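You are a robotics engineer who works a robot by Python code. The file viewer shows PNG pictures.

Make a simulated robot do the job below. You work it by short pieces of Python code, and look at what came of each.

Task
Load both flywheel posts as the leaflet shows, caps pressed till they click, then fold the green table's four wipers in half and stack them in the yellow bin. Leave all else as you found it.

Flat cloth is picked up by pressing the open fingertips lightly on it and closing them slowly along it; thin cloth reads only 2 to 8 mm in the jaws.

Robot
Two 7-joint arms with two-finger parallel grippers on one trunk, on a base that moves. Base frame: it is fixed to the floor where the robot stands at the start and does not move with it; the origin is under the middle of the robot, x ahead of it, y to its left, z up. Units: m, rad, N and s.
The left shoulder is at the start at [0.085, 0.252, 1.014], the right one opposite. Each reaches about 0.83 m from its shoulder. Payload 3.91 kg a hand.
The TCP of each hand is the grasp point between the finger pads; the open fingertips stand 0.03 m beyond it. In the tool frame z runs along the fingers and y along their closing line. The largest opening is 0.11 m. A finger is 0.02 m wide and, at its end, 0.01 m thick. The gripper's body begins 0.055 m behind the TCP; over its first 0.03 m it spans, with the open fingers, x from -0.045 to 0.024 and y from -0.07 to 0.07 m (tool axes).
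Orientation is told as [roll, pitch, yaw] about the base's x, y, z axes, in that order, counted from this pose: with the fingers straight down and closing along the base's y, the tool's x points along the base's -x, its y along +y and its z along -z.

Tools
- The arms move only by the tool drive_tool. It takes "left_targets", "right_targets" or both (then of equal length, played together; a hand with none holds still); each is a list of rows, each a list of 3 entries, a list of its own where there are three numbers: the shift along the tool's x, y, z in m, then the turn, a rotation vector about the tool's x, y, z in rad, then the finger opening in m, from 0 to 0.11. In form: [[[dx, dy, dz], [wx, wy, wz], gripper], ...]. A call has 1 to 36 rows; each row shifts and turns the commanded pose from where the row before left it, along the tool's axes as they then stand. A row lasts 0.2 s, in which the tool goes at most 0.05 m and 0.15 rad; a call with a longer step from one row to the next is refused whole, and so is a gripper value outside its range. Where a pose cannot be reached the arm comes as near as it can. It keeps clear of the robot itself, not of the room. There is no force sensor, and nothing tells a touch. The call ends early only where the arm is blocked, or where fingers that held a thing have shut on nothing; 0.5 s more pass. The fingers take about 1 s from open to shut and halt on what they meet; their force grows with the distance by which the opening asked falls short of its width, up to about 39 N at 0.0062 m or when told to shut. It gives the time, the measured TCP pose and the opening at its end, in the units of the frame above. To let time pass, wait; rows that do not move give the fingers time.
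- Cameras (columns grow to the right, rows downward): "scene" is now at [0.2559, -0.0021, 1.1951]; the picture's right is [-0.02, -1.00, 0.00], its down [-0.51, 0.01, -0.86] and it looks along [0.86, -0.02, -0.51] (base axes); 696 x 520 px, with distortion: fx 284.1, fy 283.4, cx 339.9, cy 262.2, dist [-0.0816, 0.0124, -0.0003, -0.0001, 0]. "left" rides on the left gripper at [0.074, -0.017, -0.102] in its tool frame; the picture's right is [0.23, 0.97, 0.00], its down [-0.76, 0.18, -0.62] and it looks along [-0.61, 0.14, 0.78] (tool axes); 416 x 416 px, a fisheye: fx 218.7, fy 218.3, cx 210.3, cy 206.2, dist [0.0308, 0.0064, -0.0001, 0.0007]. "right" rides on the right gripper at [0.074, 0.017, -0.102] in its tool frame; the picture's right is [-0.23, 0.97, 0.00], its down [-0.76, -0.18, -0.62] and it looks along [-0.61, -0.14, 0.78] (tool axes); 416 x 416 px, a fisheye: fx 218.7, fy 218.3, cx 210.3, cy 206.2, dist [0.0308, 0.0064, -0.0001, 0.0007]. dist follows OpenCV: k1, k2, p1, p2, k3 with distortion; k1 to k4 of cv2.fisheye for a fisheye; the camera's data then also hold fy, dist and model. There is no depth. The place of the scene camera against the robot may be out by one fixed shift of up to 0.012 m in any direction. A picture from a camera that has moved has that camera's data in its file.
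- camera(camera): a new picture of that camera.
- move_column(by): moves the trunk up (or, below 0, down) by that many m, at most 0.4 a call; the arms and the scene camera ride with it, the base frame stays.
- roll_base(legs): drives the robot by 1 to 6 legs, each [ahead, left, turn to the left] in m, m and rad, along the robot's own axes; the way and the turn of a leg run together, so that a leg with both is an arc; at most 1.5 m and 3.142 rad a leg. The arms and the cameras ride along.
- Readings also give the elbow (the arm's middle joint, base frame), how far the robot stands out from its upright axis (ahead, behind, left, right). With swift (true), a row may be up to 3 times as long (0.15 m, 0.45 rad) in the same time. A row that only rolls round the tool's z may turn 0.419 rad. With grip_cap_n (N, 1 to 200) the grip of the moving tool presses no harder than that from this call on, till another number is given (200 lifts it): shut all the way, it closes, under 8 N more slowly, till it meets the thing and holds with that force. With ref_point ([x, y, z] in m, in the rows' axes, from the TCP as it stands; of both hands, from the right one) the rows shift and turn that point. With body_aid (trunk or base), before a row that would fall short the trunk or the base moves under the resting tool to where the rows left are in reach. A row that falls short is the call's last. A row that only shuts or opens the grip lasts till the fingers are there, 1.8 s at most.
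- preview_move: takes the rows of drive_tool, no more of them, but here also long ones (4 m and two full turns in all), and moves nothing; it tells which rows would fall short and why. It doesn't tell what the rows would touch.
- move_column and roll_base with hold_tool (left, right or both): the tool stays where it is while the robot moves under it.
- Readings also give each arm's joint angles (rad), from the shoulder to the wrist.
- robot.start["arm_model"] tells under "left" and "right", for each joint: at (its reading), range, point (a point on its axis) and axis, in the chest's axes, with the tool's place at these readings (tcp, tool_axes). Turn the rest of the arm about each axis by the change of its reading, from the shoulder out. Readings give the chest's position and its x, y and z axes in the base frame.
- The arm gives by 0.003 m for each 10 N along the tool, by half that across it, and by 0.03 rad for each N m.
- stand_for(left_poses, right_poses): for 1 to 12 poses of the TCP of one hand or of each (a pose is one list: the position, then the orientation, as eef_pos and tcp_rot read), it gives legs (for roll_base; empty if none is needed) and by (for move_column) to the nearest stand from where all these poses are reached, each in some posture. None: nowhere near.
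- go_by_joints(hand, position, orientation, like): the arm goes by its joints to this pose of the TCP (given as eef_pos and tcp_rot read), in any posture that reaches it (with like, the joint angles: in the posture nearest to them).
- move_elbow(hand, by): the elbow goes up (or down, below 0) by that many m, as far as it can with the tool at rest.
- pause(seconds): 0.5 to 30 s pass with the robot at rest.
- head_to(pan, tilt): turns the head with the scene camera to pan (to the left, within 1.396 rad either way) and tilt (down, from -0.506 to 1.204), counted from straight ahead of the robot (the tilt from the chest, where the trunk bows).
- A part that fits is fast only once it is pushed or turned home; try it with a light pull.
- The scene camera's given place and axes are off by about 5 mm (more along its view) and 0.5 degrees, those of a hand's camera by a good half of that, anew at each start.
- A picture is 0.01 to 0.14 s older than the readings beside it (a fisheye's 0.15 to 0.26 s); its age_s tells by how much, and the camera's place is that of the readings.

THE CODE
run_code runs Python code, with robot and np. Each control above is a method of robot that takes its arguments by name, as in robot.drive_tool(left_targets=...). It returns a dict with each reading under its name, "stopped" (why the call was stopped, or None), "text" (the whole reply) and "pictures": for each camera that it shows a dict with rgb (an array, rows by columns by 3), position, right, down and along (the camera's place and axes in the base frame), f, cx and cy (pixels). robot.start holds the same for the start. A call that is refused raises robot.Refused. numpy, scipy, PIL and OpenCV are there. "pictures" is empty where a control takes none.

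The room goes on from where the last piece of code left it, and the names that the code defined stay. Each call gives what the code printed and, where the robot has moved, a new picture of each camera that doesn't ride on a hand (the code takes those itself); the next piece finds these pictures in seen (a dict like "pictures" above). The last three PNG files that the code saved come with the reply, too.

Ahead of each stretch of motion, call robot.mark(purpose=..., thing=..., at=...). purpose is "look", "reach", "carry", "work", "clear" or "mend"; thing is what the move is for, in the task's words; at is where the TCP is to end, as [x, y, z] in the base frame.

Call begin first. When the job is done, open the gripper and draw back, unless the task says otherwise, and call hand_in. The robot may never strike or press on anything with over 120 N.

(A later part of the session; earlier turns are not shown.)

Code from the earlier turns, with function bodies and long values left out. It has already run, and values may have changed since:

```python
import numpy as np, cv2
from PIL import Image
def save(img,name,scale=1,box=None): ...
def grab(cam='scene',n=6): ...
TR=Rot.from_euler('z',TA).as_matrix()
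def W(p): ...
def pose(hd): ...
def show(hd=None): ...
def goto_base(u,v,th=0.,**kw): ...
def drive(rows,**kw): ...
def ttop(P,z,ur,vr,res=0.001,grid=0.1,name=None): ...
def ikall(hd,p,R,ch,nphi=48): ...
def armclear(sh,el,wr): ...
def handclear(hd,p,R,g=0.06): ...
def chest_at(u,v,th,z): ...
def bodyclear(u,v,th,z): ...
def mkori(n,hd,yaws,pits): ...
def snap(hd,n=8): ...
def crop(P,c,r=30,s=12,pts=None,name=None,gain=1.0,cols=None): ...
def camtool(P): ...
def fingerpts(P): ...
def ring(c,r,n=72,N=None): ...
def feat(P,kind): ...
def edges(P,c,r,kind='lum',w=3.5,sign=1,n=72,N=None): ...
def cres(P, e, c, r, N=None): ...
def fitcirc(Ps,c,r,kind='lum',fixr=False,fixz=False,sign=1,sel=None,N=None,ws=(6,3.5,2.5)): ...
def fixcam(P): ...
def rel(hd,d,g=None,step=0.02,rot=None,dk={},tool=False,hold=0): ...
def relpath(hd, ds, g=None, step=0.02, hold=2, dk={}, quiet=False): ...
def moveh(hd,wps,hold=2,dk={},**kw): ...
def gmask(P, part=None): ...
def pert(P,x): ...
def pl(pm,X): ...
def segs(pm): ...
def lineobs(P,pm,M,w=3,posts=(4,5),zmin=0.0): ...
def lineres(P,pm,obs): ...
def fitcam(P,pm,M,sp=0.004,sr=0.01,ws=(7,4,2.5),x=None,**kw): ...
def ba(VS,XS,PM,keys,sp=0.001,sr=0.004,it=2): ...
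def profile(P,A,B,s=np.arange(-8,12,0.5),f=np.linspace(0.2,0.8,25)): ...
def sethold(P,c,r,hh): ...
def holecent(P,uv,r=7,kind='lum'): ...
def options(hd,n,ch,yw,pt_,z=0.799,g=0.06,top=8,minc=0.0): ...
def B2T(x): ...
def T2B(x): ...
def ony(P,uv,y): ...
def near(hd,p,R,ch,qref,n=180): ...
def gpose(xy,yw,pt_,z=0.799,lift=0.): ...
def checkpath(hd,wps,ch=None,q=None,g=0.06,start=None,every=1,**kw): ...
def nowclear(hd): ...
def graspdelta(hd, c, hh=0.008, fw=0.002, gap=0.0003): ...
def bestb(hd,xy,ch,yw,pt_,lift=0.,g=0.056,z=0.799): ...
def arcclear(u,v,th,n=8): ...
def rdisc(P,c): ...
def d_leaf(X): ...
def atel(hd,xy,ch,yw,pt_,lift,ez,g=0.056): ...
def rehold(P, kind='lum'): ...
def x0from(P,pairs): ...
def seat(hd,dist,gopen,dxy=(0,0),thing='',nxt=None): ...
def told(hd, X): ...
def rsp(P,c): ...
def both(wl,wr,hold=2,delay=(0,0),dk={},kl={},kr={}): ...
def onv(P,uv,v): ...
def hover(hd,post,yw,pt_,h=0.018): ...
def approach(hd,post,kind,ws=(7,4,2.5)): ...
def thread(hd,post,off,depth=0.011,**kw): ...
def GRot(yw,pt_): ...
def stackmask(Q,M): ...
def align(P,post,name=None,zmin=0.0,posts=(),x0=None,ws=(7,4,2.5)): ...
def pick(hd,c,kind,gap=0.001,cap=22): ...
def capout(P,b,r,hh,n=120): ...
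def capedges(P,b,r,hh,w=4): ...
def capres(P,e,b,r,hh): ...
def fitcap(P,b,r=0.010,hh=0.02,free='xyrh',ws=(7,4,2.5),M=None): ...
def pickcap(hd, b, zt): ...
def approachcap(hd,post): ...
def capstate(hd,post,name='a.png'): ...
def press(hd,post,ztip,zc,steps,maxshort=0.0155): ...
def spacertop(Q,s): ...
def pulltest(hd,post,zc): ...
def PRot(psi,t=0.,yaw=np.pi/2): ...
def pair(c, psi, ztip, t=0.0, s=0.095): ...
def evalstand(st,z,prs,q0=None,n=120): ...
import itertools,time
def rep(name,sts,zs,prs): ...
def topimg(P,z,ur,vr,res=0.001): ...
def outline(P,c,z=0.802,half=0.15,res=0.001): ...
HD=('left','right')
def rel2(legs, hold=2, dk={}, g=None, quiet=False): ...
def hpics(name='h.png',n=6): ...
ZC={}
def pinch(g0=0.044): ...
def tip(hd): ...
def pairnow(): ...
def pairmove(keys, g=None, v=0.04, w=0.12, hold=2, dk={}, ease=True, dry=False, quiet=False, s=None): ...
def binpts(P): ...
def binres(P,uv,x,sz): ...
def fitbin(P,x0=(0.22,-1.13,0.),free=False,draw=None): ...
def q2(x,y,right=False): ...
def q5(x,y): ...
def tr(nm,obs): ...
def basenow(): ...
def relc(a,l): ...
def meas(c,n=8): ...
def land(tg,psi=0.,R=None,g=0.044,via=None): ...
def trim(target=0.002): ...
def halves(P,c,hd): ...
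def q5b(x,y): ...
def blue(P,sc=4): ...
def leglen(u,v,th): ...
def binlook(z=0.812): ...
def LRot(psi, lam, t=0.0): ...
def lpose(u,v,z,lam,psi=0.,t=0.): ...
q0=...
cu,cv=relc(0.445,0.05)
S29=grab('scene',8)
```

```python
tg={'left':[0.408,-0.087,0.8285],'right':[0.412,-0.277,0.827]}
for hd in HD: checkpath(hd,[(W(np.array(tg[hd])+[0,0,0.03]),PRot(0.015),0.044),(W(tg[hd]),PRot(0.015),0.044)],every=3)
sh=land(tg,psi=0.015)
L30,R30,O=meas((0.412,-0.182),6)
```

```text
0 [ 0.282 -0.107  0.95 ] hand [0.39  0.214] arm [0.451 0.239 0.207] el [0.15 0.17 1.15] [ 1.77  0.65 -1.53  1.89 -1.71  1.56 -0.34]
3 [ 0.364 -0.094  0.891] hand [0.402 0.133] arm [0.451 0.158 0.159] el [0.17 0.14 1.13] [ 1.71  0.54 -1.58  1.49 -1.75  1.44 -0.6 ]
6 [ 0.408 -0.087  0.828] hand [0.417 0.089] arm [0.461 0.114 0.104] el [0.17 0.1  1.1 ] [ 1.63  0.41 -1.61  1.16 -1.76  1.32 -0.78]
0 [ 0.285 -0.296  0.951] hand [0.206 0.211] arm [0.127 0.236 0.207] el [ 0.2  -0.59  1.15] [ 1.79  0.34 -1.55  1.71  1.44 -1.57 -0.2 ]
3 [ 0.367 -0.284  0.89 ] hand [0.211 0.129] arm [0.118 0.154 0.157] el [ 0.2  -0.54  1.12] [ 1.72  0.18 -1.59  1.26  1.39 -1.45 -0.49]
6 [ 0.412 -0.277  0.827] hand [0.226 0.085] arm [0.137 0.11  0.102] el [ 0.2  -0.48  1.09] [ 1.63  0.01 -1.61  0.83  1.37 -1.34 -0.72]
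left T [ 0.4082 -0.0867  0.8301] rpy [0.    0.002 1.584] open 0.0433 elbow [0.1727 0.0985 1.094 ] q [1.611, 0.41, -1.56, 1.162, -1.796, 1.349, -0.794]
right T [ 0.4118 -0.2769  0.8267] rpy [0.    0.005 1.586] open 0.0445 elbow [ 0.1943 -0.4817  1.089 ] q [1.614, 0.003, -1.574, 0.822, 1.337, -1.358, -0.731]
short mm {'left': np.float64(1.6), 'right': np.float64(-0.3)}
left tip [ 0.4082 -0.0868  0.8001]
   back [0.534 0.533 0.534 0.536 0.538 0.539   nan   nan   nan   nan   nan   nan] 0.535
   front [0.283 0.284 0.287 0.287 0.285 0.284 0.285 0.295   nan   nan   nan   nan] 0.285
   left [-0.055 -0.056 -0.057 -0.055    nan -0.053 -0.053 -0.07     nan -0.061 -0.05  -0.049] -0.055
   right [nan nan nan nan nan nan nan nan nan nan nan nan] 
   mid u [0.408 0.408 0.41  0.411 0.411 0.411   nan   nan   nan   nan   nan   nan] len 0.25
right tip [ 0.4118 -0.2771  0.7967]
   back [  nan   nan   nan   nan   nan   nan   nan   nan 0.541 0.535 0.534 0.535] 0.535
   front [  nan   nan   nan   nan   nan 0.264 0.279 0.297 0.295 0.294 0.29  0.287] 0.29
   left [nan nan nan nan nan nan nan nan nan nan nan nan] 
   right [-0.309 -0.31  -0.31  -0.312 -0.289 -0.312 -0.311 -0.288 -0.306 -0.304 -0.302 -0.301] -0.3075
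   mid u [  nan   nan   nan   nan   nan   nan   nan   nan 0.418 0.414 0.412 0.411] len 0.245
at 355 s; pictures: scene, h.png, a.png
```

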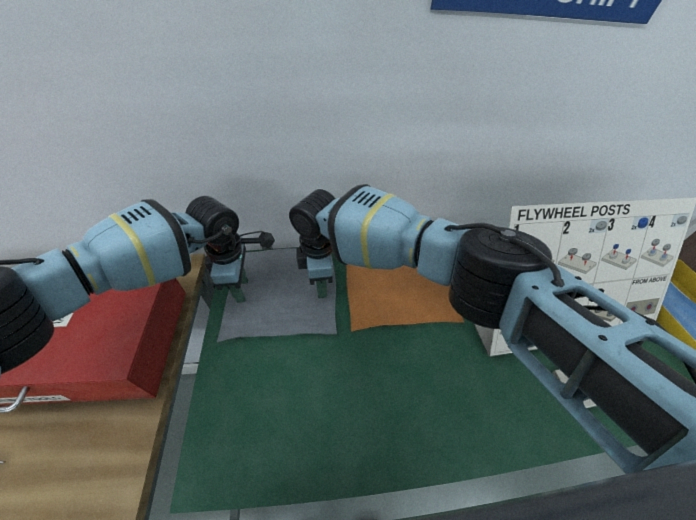

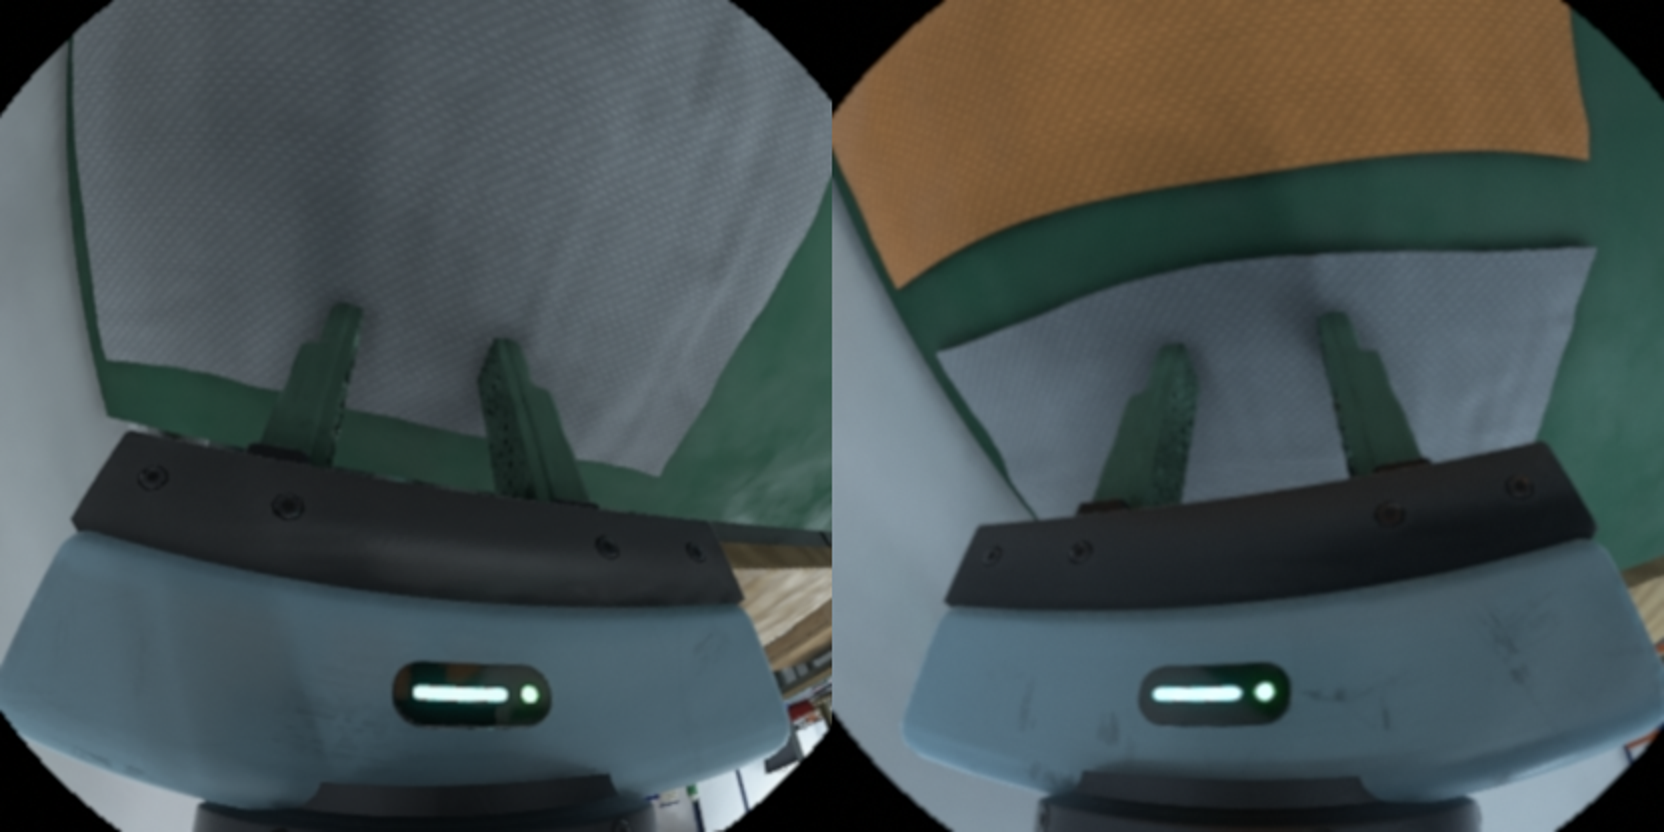

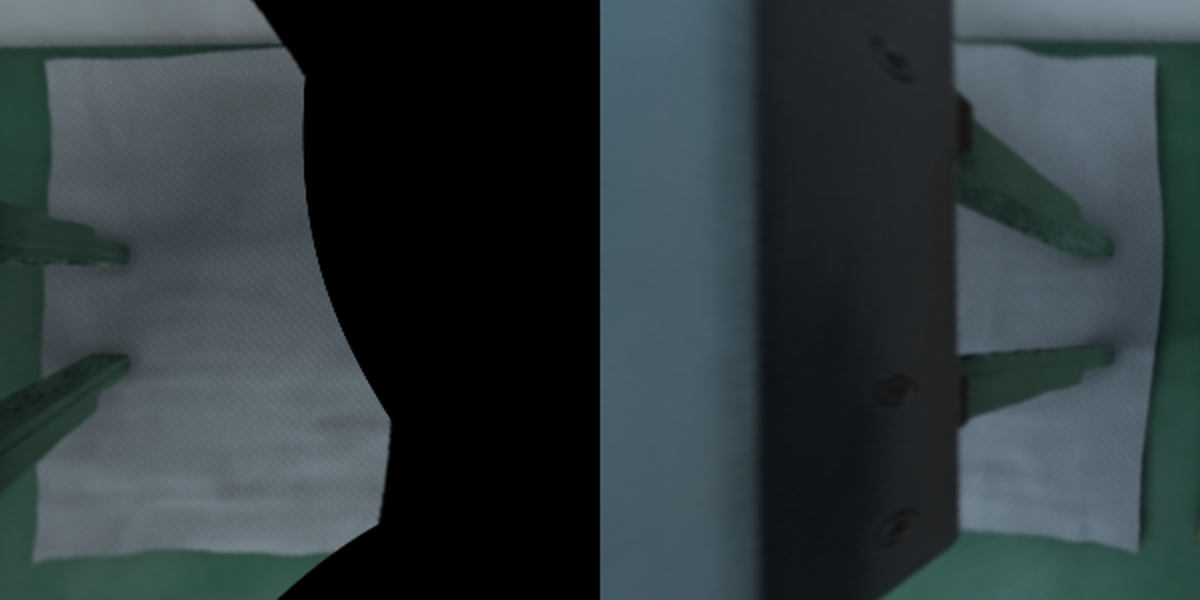

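```python
sh=trim(0.0022)
if sh['right']<0.0013: sh=trim(0.0022)
if min(sh.values())>0.0012:
    pinch()
L31,R31=hpics()
Image.fromarray(np.hstack([halves(L31,(0.412,-0.18),'left'),halves(R31,(0.412,-0.18),'right')])).resize((1200,600)).save('a.png')
```

```text
short mm {'left': np.float64(1.6), 'right': np.float64(2.1)}
left T [ 0.4073 -0.0872  0.8301] rpy [0.002 0.    1.591] open 0.0 elbow [0.1724 0.0985 1.0929] q [1.613, 0.41, -1.56, 1.166, -1.796, 1.353, -0.784]
right T [ 0.4118 -0.277   0.8266] rpy [-0.002 -0.004  1.582] open 0.0023 elbow [ 0.1956 -0.4844  1.0922] q [1.628, 0.01, -1.604, 0.833, 1.368, -1.339, -0.721]
at 363 s; pictures: scene, h.png, a.png
```

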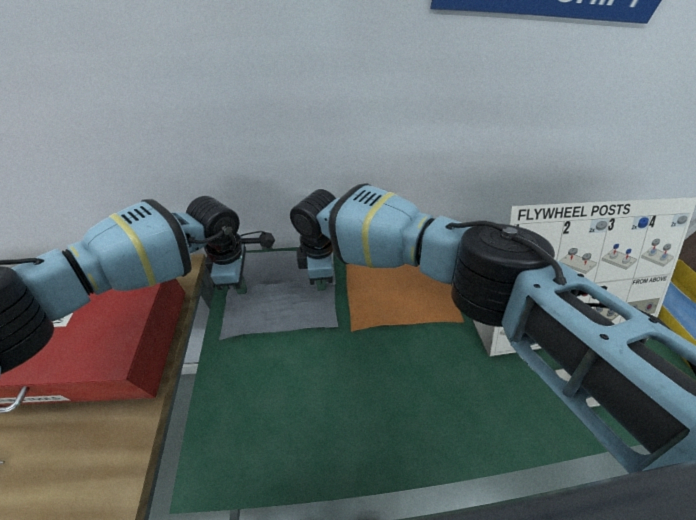

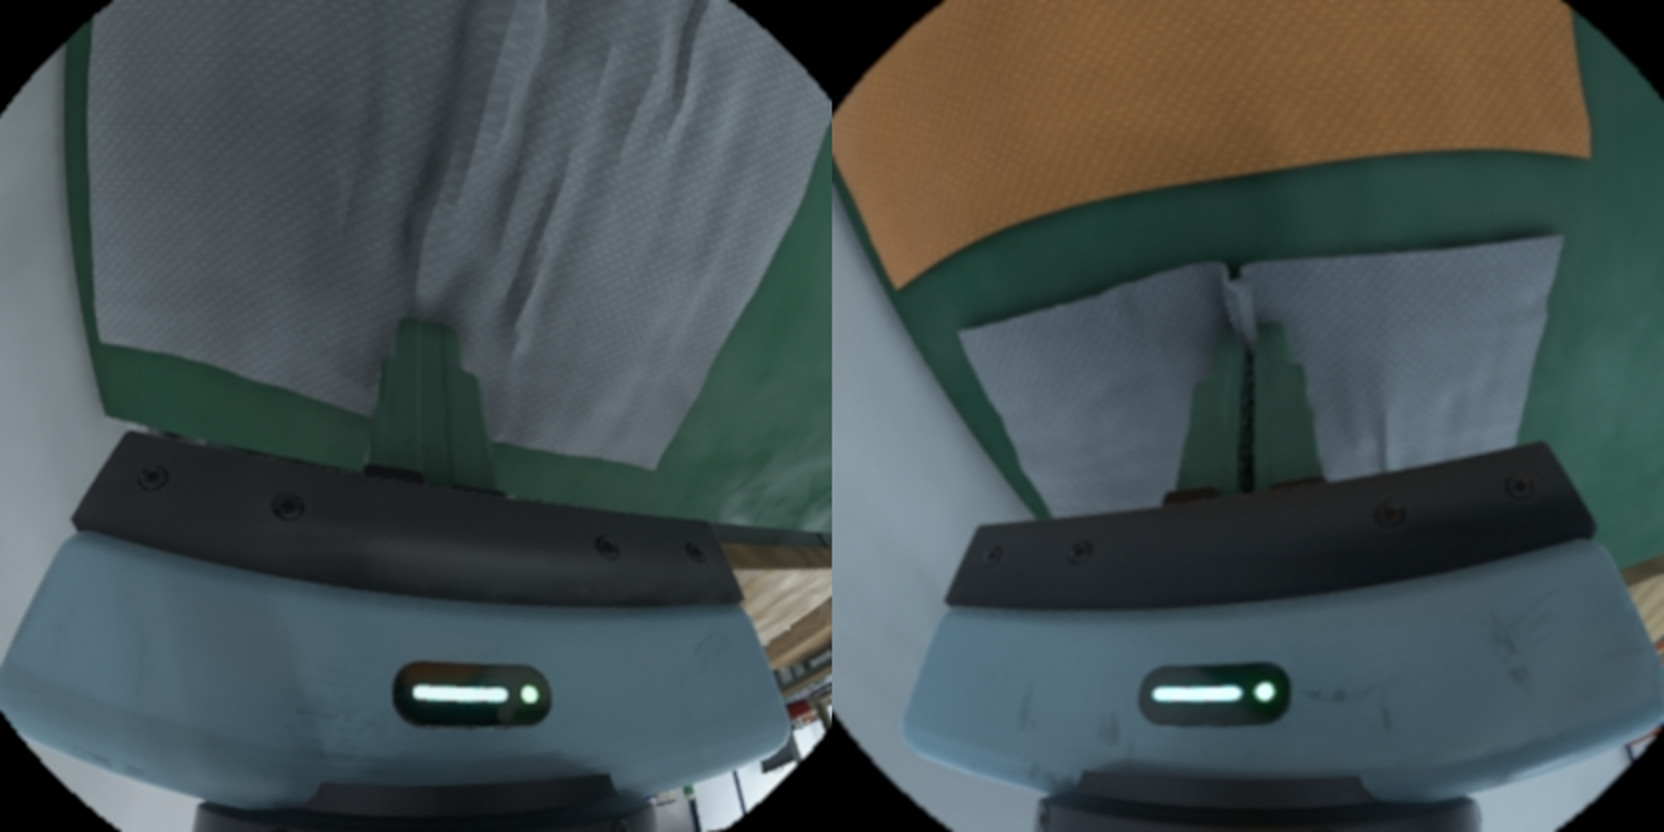

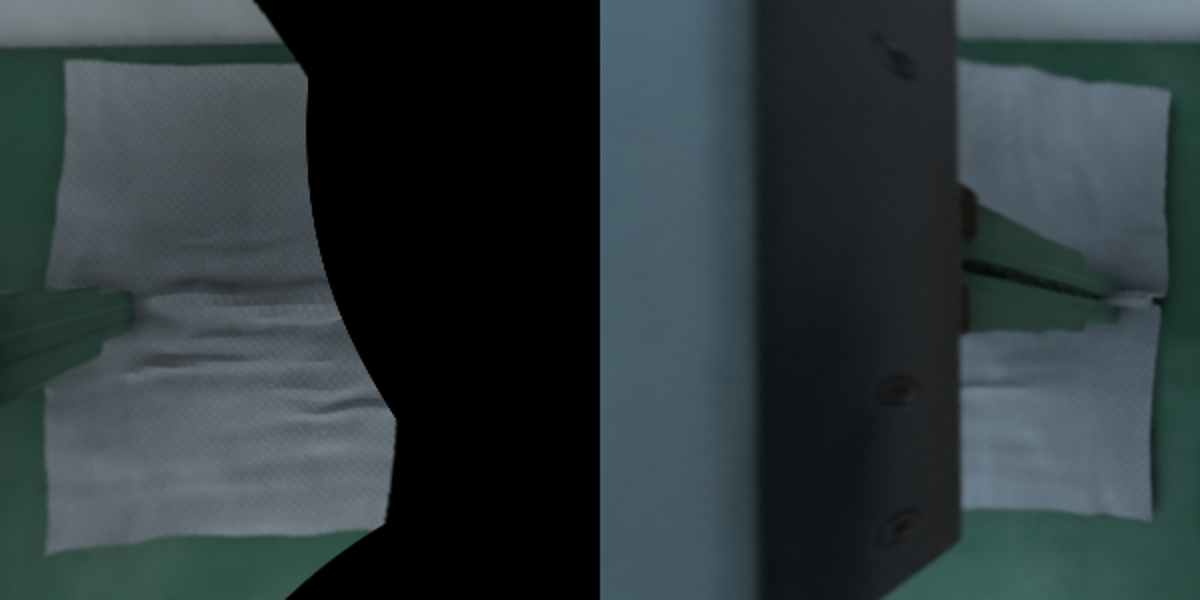

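```python
robot.mark(purpose='mend',thing='missed pinch of the grey wiper, left hand',at=W([0.409,-0.087,0.83]).tolist())
R=pose('left')[1]; dz=lambda z,u=0.:(R.T@TR@np.array([u,0,z])).tolist()
rows=[[dz(0.005),[0,0,0],0.0],[dz(0.004),[0,0,0],0.02],[dz(0,0.0015),[0,0,0],0.044],[dz(0),[0,0,0],0.044],[dz(-0.004),[0,0,0],0.044],[dz(-0.004),[0,0,0],0.044],[dz(-0.0023),[0,0,0],0.044],[dz(0),[0,0,0],0.044]]
drive({'left':rows}); ZC['left']+=0.009-0.0103; show('left'); print('short',(pose('left')[0][2]-ZC['left'])*1e3)
L32,R32=hpics()
Image.fromarray(np.hstack([halves(L32,(0.412,-0.18),'left'),halves(R32,(0.412,-0.18),'right')])).resize((1200,600)).save('a.png')
o,_=outline(L32,(0.412,-0.182)); print(np.round((o['back']+o['front'])/2,3),o['left'])
```

```text
left T [ 0.4092 -0.0876  0.8298] rpy [-0.    -0.002  1.591] open 0.0445 elbow [0.1743 0.0969 1.093 ] q [1.613, 0.405, -1.559, 1.152, -1.796, 1.353, -0.791]
short 2.5999999999999357
[0.41  0.41  0.412 0.412 0.412 0.413   nan   nan   nan   nan   nan   nan] [-0.062 -0.063 -0.062 -0.058    nan -0.067 -0.048 -0.071    nan -0.063 -0.054 -0.054]
at 365 s; pictures: scene, h.png, a.png
```

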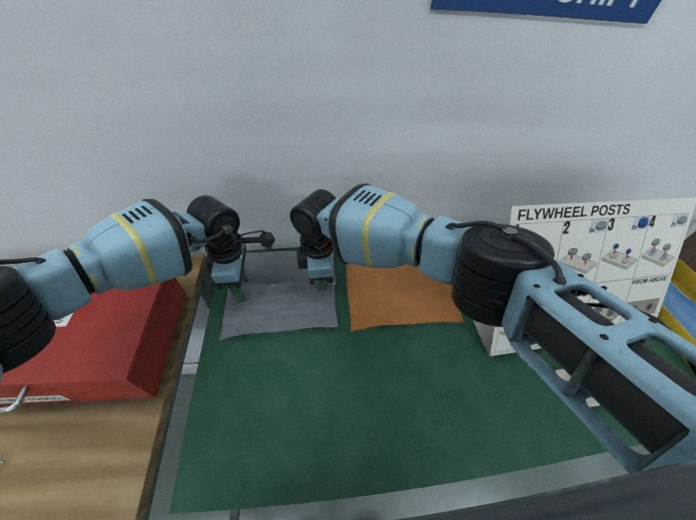

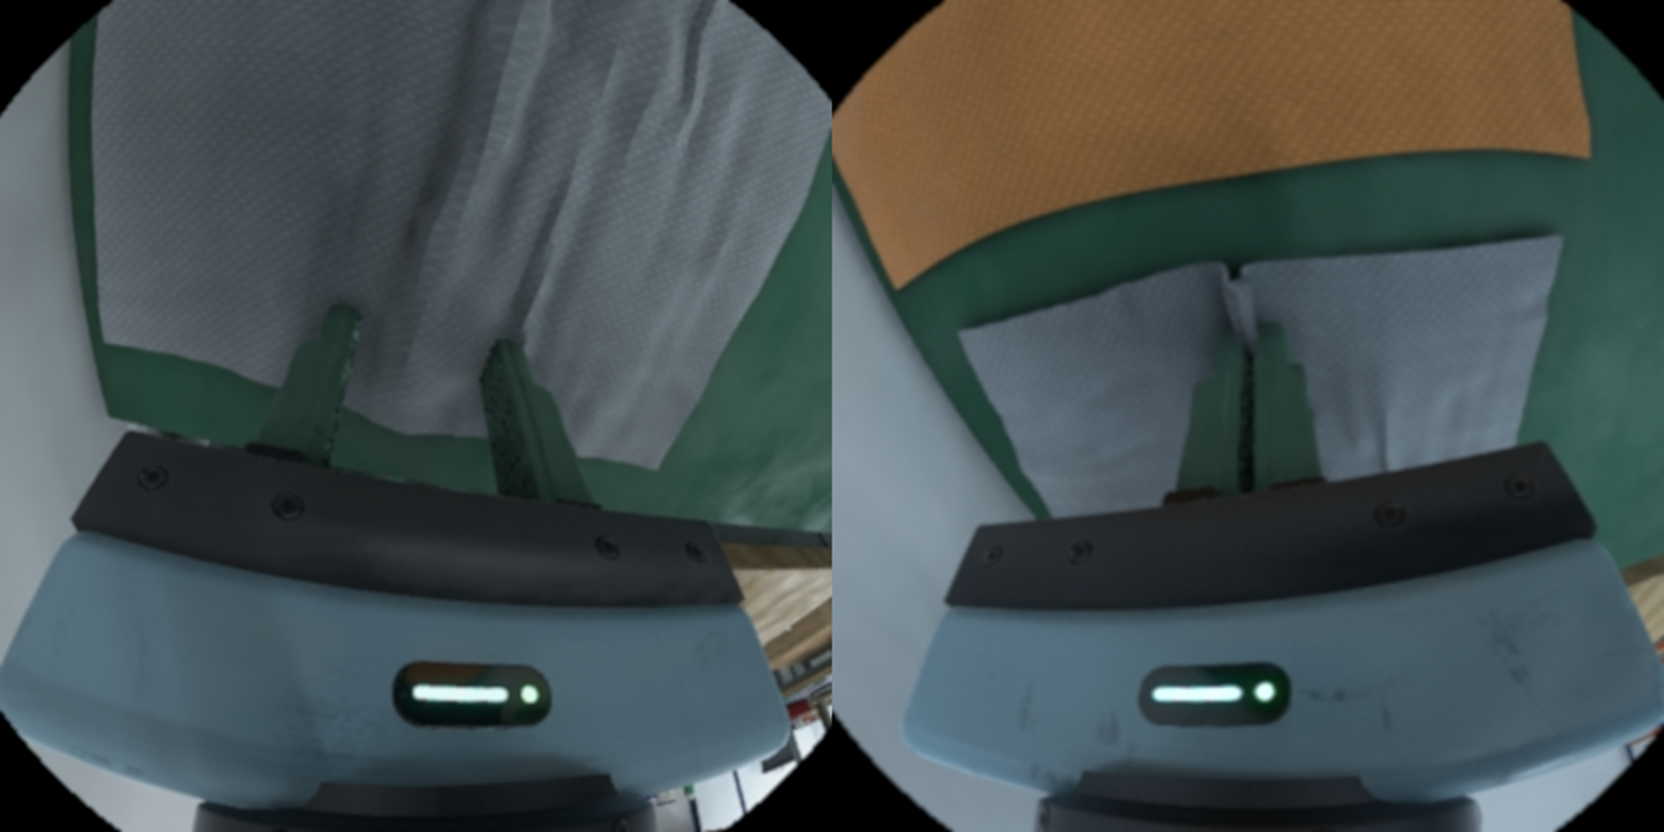

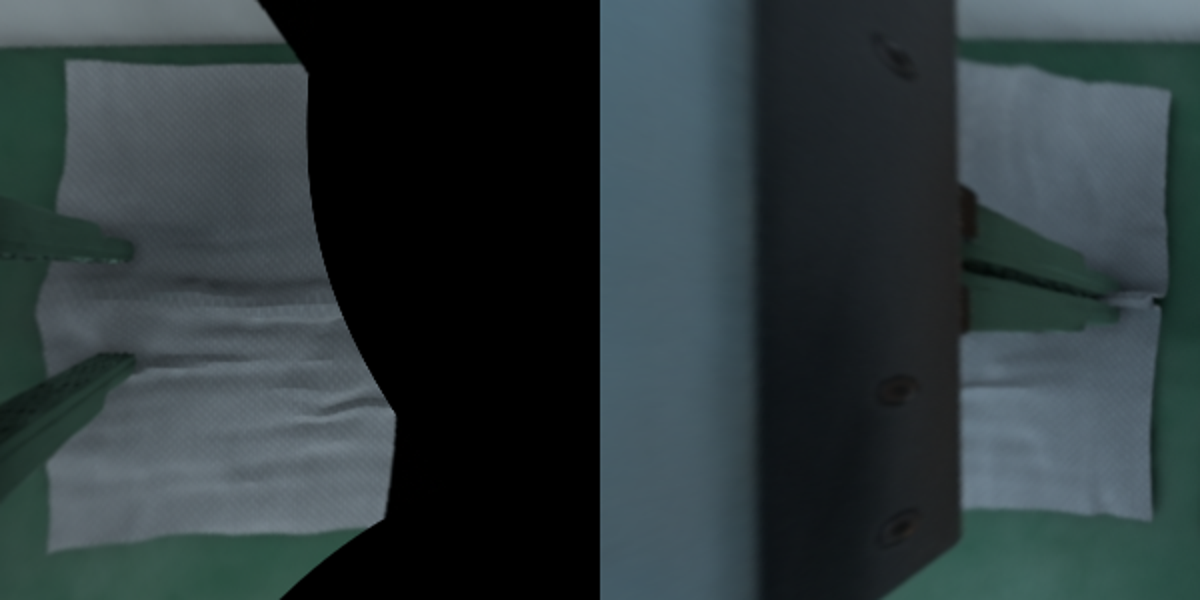

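```python
gs=list(np.arange(0.039,0.0125,-0.005))+[0.0,0.0]
drive({'left':[[[0,0,0],[0,0,0],float(g)] for g in gs]}); show()
L33,R33=hpics()
Image.fromarray(np.hstack([halves(L33,(0.412,-0.18),'left'),halves(R33,(0.412,-0.18),'right')])).resize((1200,600)).save('a.png')
```

```text
left T [ 0.4093 -0.0876  0.8298] rpy [-0.003  0.002  1.586] open 0.0023 elbow [0.1733 0.0973 1.093 ] q [1.613, 0.408, -1.559, 1.157, -1.798, 1.347, -0.792]
right T [ 0.4117 -0.277   0.8266] rpy [-0.003 -0.004  1.582] open 0.0023 elbow [ 0.1956 -0.4844  1.0922] q [1.627, 0.01, -1.604, 0.833, 1.367, -1.339, -0.721]
at 368 s; pictures: scene, h.png, a.png
```

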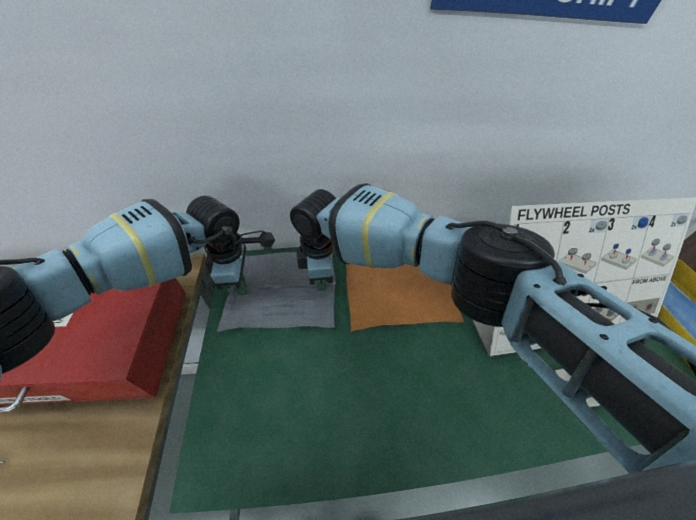

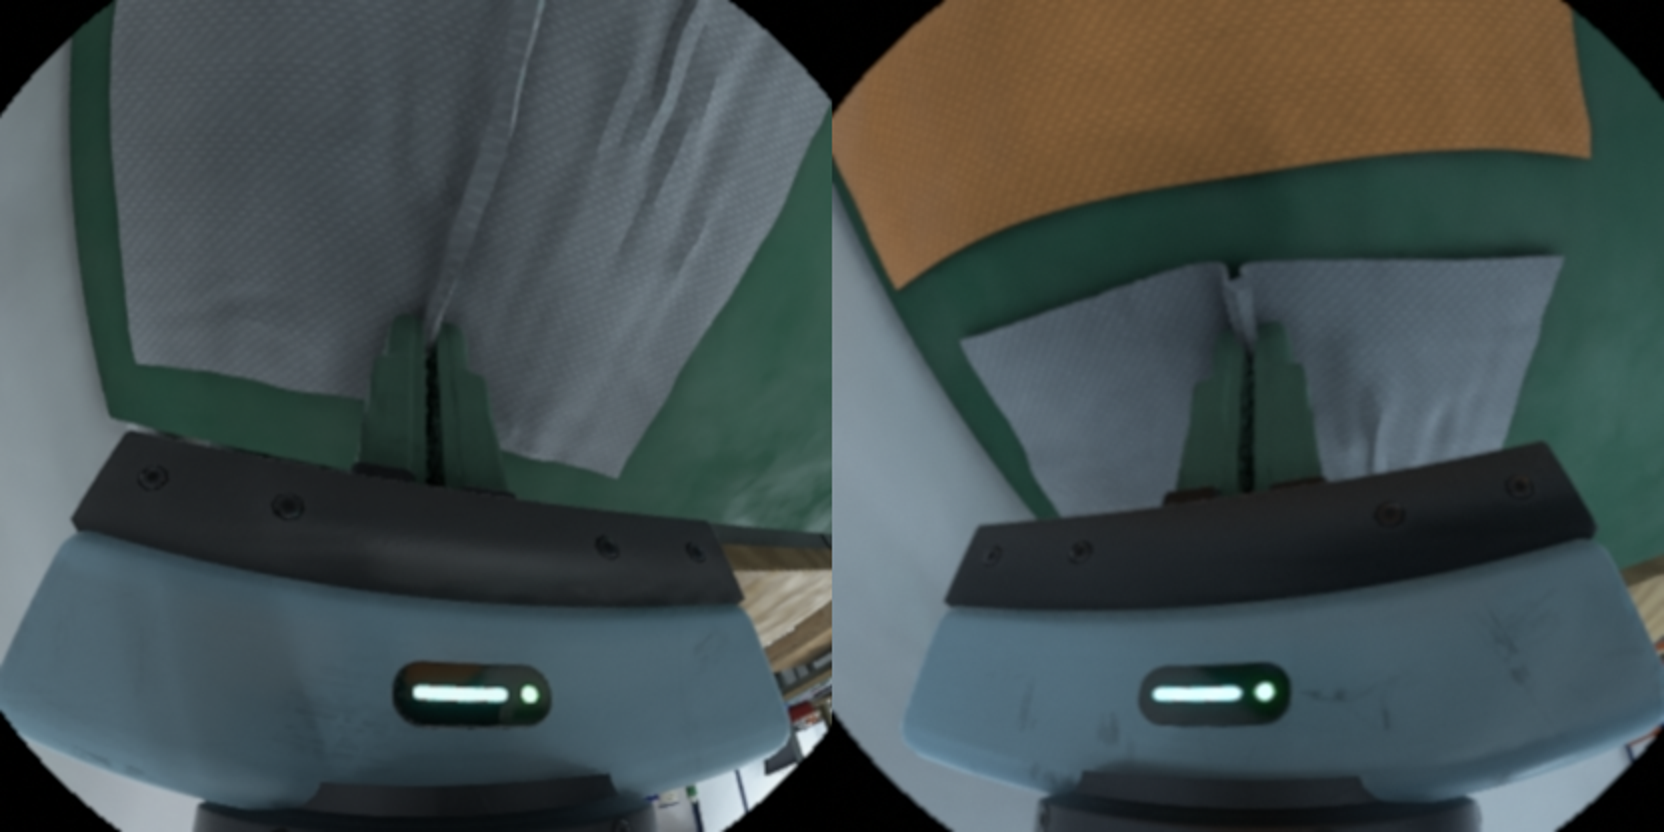

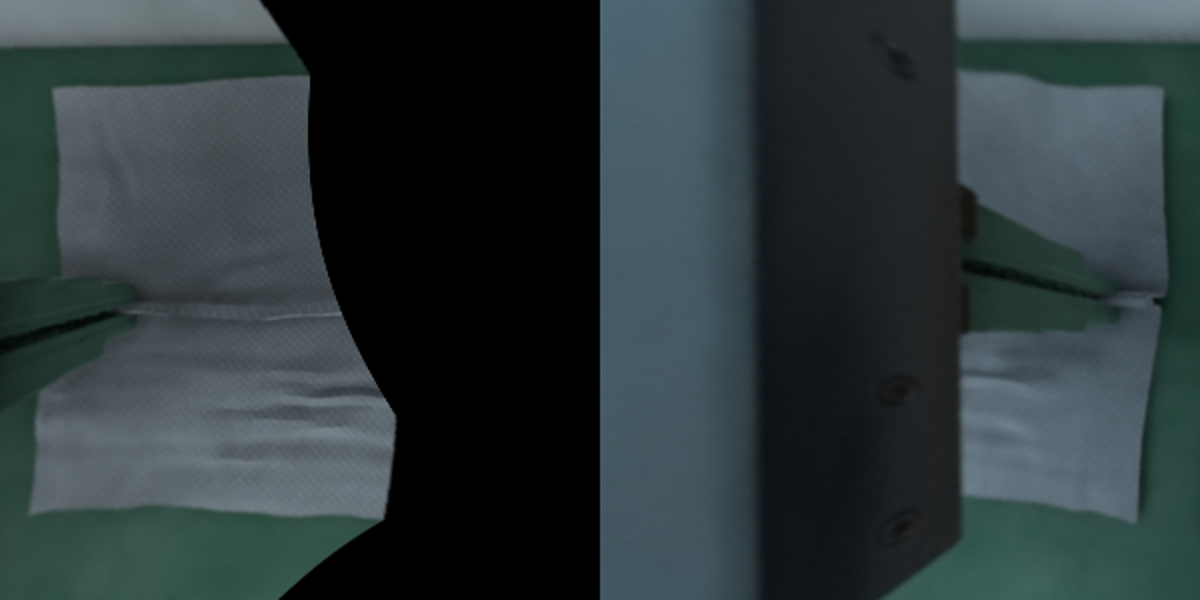

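```python
c,psi,s=pairnow(); print(c,psi,s)
cu,cv=relc(0.425,0.02)
robot.mark(purpose='work',thing='fold the grey wiper in half',at=W([cu,cv-0.095,1.03]).tolist())
pairmove([(c[0],c[1],0.83,psi,0,0.015),(c[0]-0.005,c[1],0.935,psi,0.05,0.028),(cu,cv,1.005,basenow()[2],0.25,0.03)],hold=3)
L34,R34=hpics()
S34=grab('scene',8); save(S34['rgb'],'s.png',5,(190,150,430,380))
arcclear(-0.13,-1.615,1.05,12)
```

```text
[ 0.4106 -0.1823  0.7982] 0.012698568985481435 0.09463443846256482
left T [ 0.2437 -0.1431  1.0325] rpy [-0.244  0.     1.579] open 0.0023 elbow [0.1593 0.1614 1.1859] q [1.894, 0.618, -1.45, 2.173, -1.785, 1.662, -0.04]
right T [ 0.2446 -0.3326  1.0327] rpy [-0.245  0.009  1.581] open 0.0023 elbow [ 0.1879 -0.6392  1.196 ] q [1.934, 0.485, -1.496, 2.107, 1.37, -1.653, 0.033]
[-0.23 -0.37] 0.09 [0.15 0.72] [ 0.18 -0.21  1.03] 0.329 0.386 [ 0.2  -0.4   1.03] 0.2 0.18
[-0.27 -0.48] 0.18 [0.18 0.63] [ 0.12 -0.29  1.03] 0.297 0.392 [ 0.16 -0.48  1.03] 0.169 0.191
[-0.3  -0.59] 0.27 [0.19 0.54] [ 0.07 -0.37  1.03] 0.279 0.376 [ 0.12 -0.55  1.03] 0.161 0.197
[-0.32 -0.71] 0.35 [0.2  0.45] [ 0.03 -0.45  1.03] 0.272 0.373 [ 0.1  -0.63  1.03] 0.18 0.196
[-0.33 -0.83] 0.44 [0.2  0.36] [-0.   -0.54  1.03] 0.27 0.384 [ 0.08 -0.71  1.03] 0.196 0.19
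[-0.33 -0.94] 0.53 [0.19 0.27] [-0.03 -0.63  1.03] 0.289 0.405 [ 0.07 -0.8   1.03] 0.207 0.19
[-0.32 -1.06] 0.62 [0.17 0.18] [-0.05 -0.73  1.03] 0.305 0.419 [ 0.06 -0.88  1.03] 0.212 0.207
[-0.3  -1.18] 0.7 [0.14 0.1 ] [-0.06 -0.82  1.03] 0.315 0.427 [ 0.06 -0.97  1.03] 0.21 0.235
[-0.28 -1.29] 0.79 [0.13 0.05] [-0.06 -0.91  1.03] 0.318 0.427 [ 0.07 -1.05  1.03] 0.204 0.253
[-0.24 -1.4 ] 0.88 [0.17 0.07] [-0.06 -1.01  1.03] 0.314 0.42 [ 0.09 -1.13  1.03] 0.215 0.225
[-0.19 -1.51] 0.96 [0.22 0.12] [-0.04 -1.1   1.03] 0.312 0.421 [ 0.11 -1.21  1.03] 0.248 0.181
[-0.13 -1.62] 1.05 [0.28 0.17] [-0.02 -1.19  1.03] 0.329 0.435 [ 0.14 -1.29  1.03] 0.288 0.132
at 373 s; pictures: scene, h.png, s.png
```

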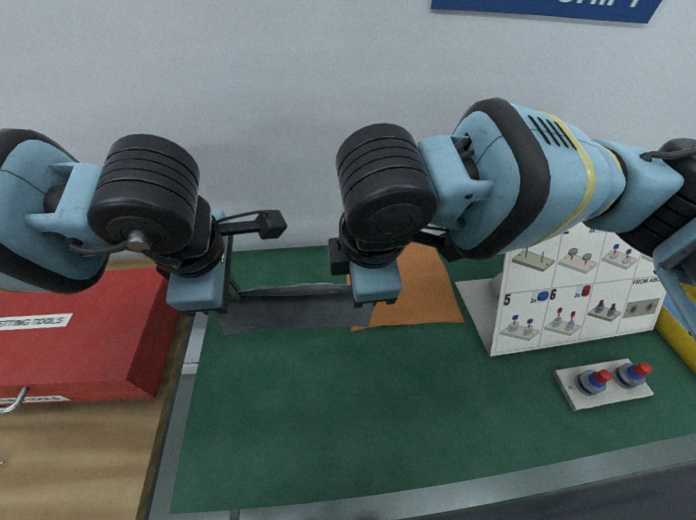

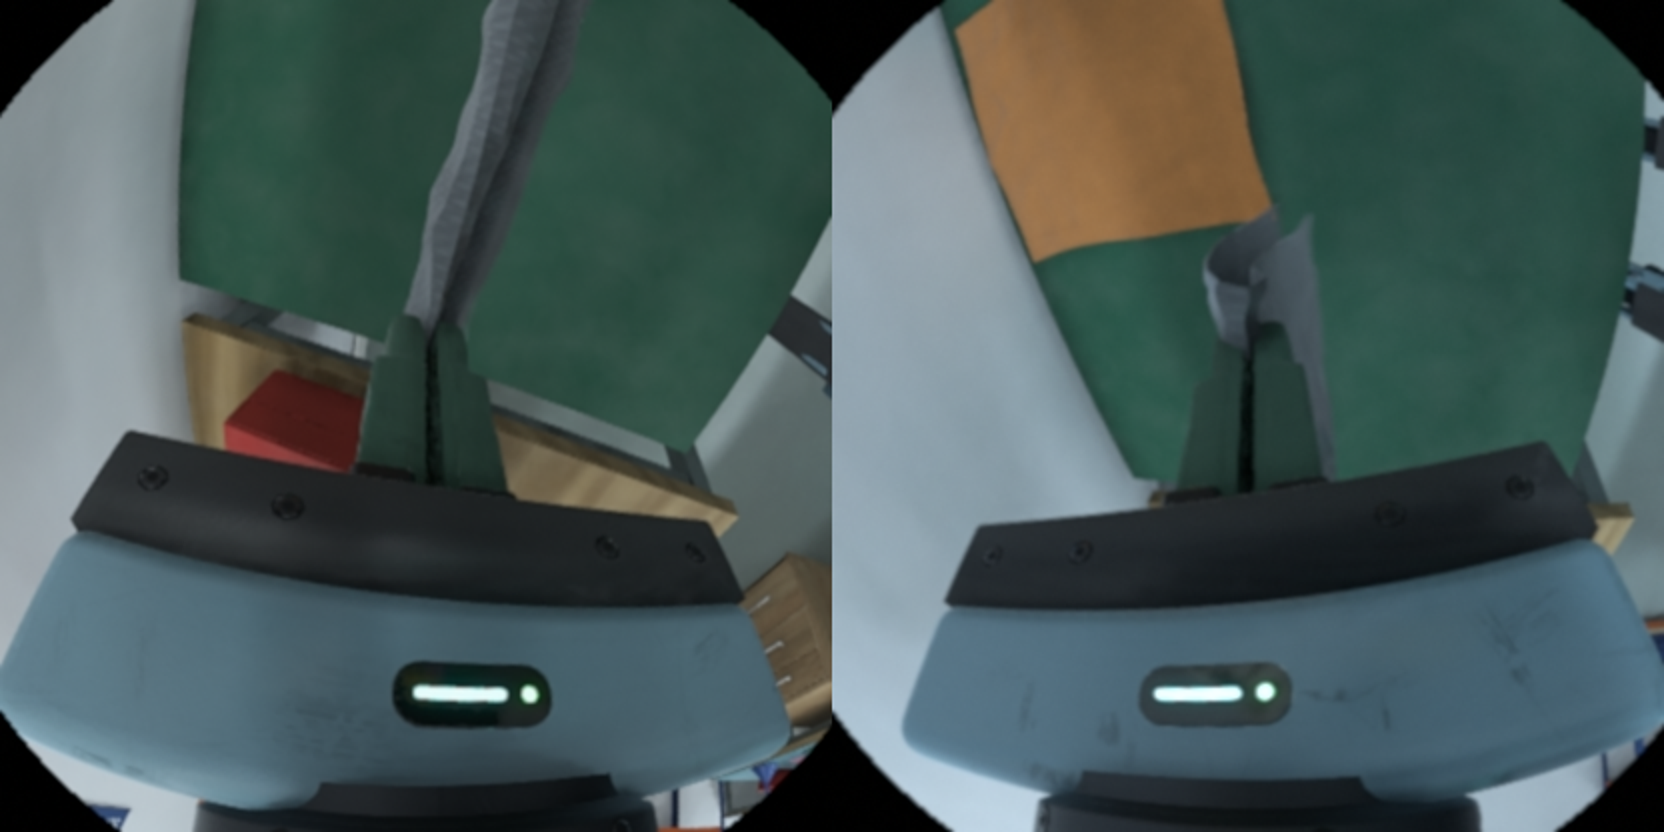

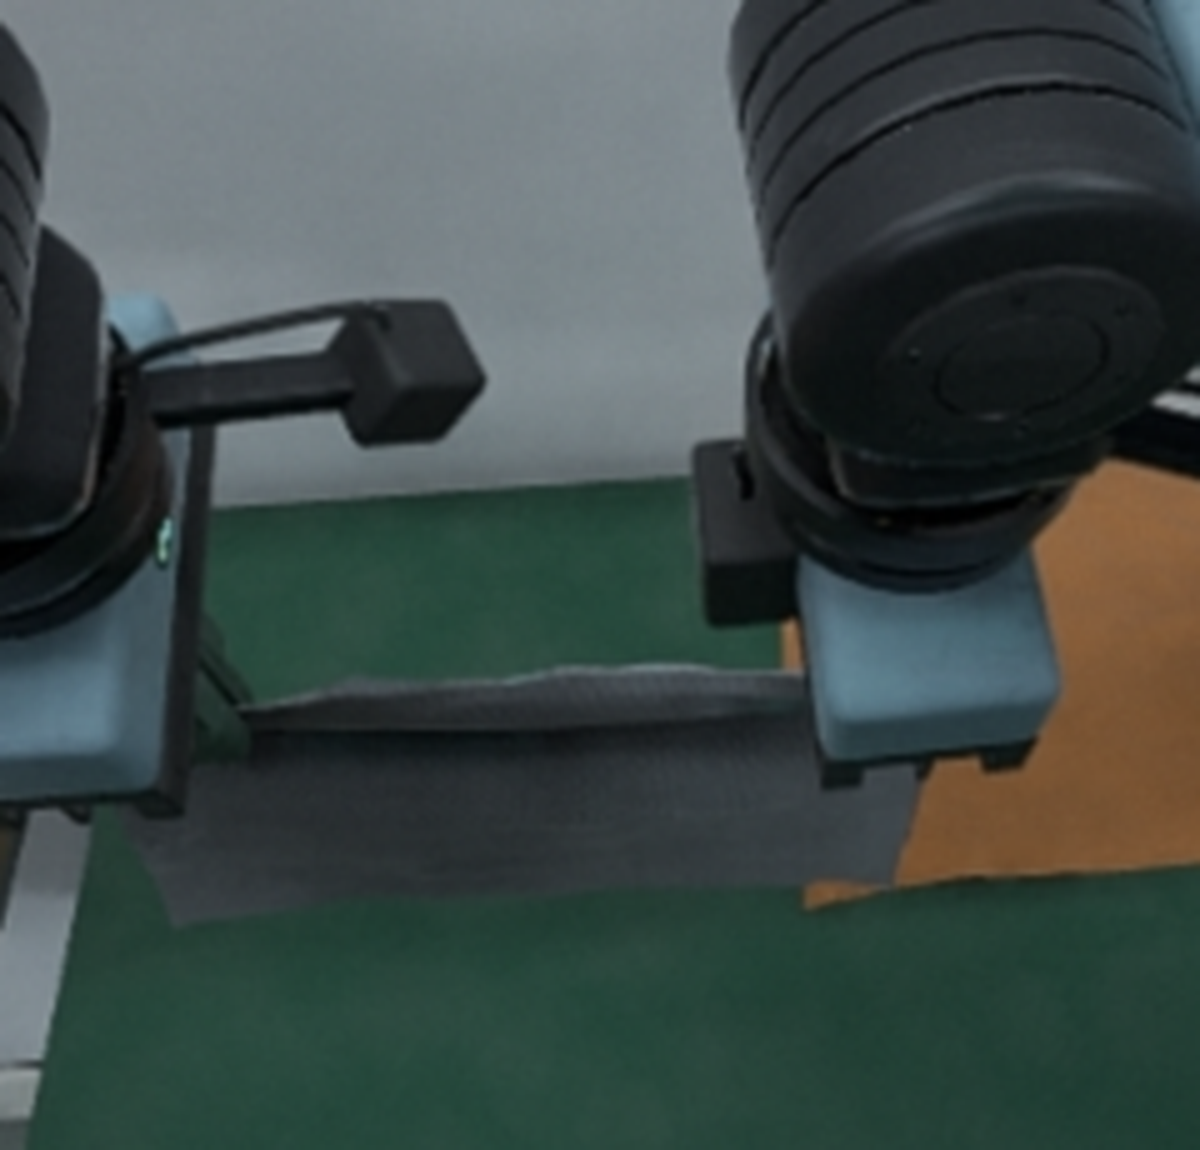

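```python
robot.mark(purpose='carry',thing='folded grey wiper to the yellow bin',at=W([0.324,-1.18,0.855]).tolist())
print(leglen(-0.15,-1.63,1.08))
r=goto_base(-0.15,-1.63,1.08); show(); nowclear('right')
S35=grab('scene',8); L35,R35=hpics()
for P in(S35,L35,R35): fitbin(P,x0=(0.223,-1.134,0.01))
PG=np.pi/2+0.002
keys=[(0.21,-1.125,1.005,PG-0.06,0.5,0.033),(0.228,-1.085,0.985,PG,0.55,0.02)]
lay=[(0.228,-1.064,0.945,PG,0.55,0.016),(0.228,-1.064,0.936,PG,0.55,0.008),(0.228,-1.074,0.926,PG,0.53,0.01),(0.228,-1.12,0.88,PG,0.45,0.013),(0.228,-1.158,0.843,PG,0.38,0.013),(0.228,-1.173,0.827,PG,0.35,0.009)]
rows=pairmove(keys+lay,dry=True)
```

```text
1.43821938956054
stopped None
base [-0.138  -1.6243  0.    ] 1.086 chest [-0.1269 -1.5994  1.1997] [ 0.1923  0.916  -0.352 ] [-0.45, 0.064] [0.46, 0.28, 0.49, 0.44]
left T [-0.0481 -1.2026  1.0322] rpy [-0.244  0.     2.654] open 0.0023 elbow [-0.3562 -1.1316  1.1849] q [1.894, 0.618, -1.45, 2.175, -1.785, 1.662, -0.042]
right T [ 0.1188 -1.2913  1.032 ] rpy [-0.244  0.007  2.656] open 0.002 elbow [ 0.3617 -1.4873  1.1962] q [1.934, 0.483, -1.496, 2.105, 1.368, -1.653, 0.035]
clear arm [0.364 0.15  0.248] hand [0.302 0.373]
bin [ 0.2167 -1.1222  0.0016] n 77 inl 75 med 0.37
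bin [ 0.2266 -1.1397  0.0057] n 56 inl 56 med 0.11
bin [ 0.2173 -1.1332 -0.0001] n 138 inl 105 med 0.71
left 31 min hand leaf/wall, arm leaf/wall, joint [0.126 0.338 0.234 0.388 0.275] [ 1.68 -0.01 -1.74  1.3  -2.11  1.46  0.33]
right 31 min hand leaf/wall, arm leaf/wall, joint [0.025 0.149 0.128 0.119 0.372] [ 1.55  0.64 -1.45  1.41  1.17 -1.08 -1.24]
every row is in reach
at 385 s; pictures: scene, h.png
```

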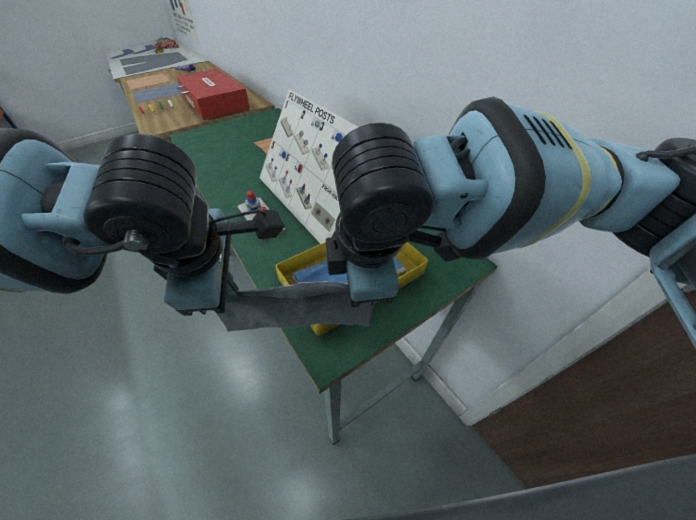

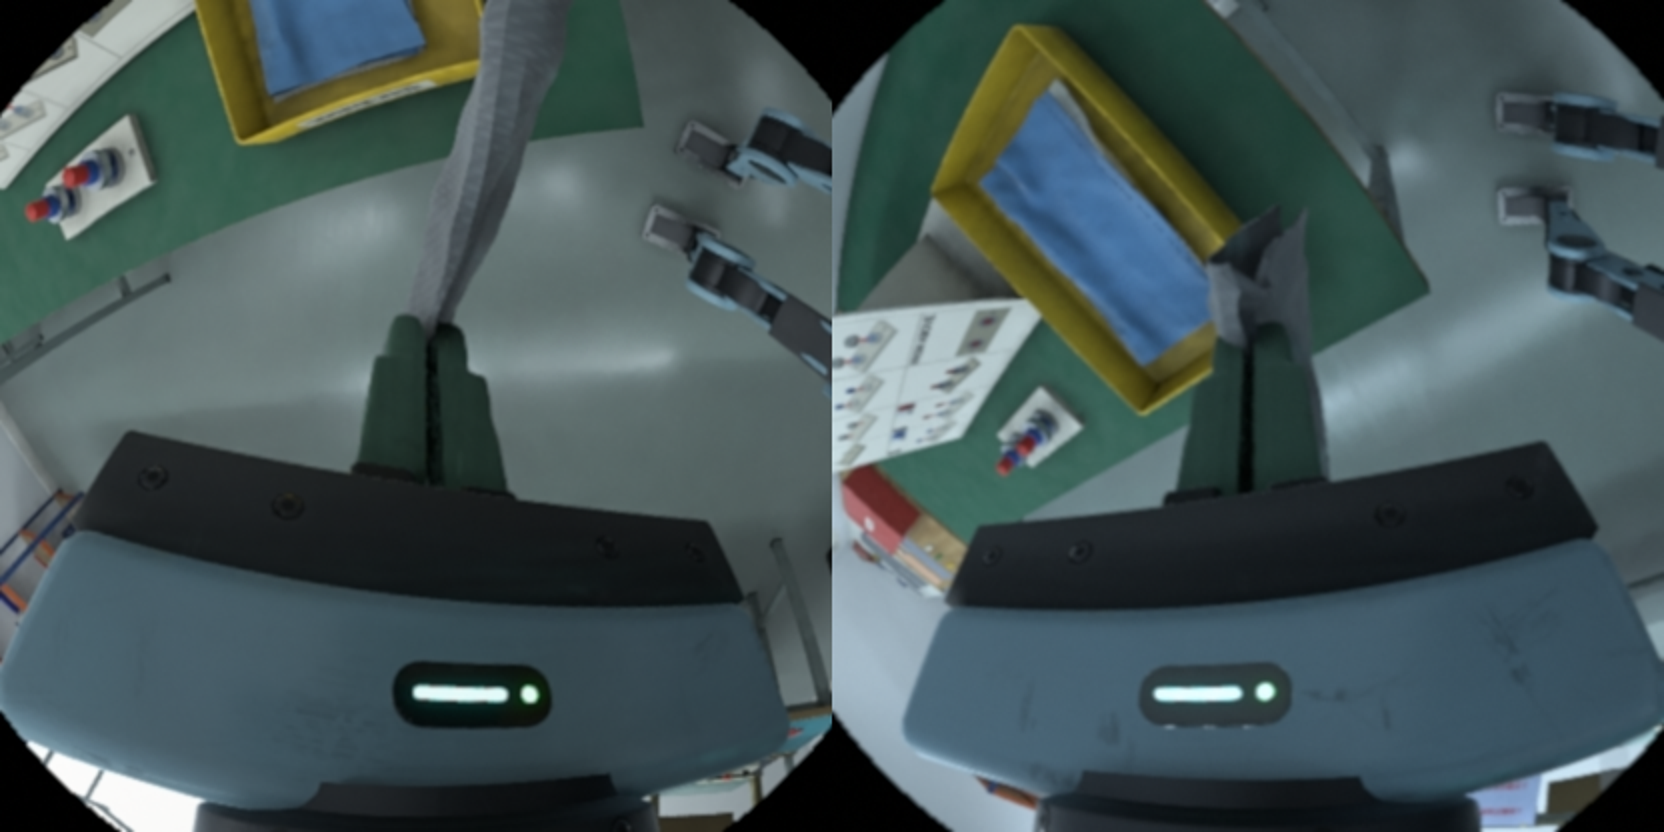

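```python
pairmove(keys,hold=3); nowclear('right')
L36,R36=hpics(n=8); S36=grab('scene',8); save(S36['rgb'],'s.png',5,(220,130,460,370))
print(tip('left'),tip('right'))
```

```text
left T [ 0.1327 -1.1011  1.0107] rpy [-0.546   0.004   3.1412] open 0.0023 elbow [-0.1753 -1.1761  1.1831] q [1.908, 0.056, -1.595, 1.318, -2.126, 1.632, 0.168]
right T [ 0.3231 -1.1008  1.0111] rpy [-0.546   0.001   3.1392] open 0.002 elbow [ 0.3735 -1.5041  1.1659] q [1.834, 0.543, -1.464, 1.297, 1.318, -1.079, -1.267]
clear arm [0.165 0.138 0.235] hand [0.054 0.149]
[ 0.1328 -1.0855  0.9851] [ 0.3232 -1.0853  0.9855]
at 389 s; pictures: scene, h.png, s.png
```

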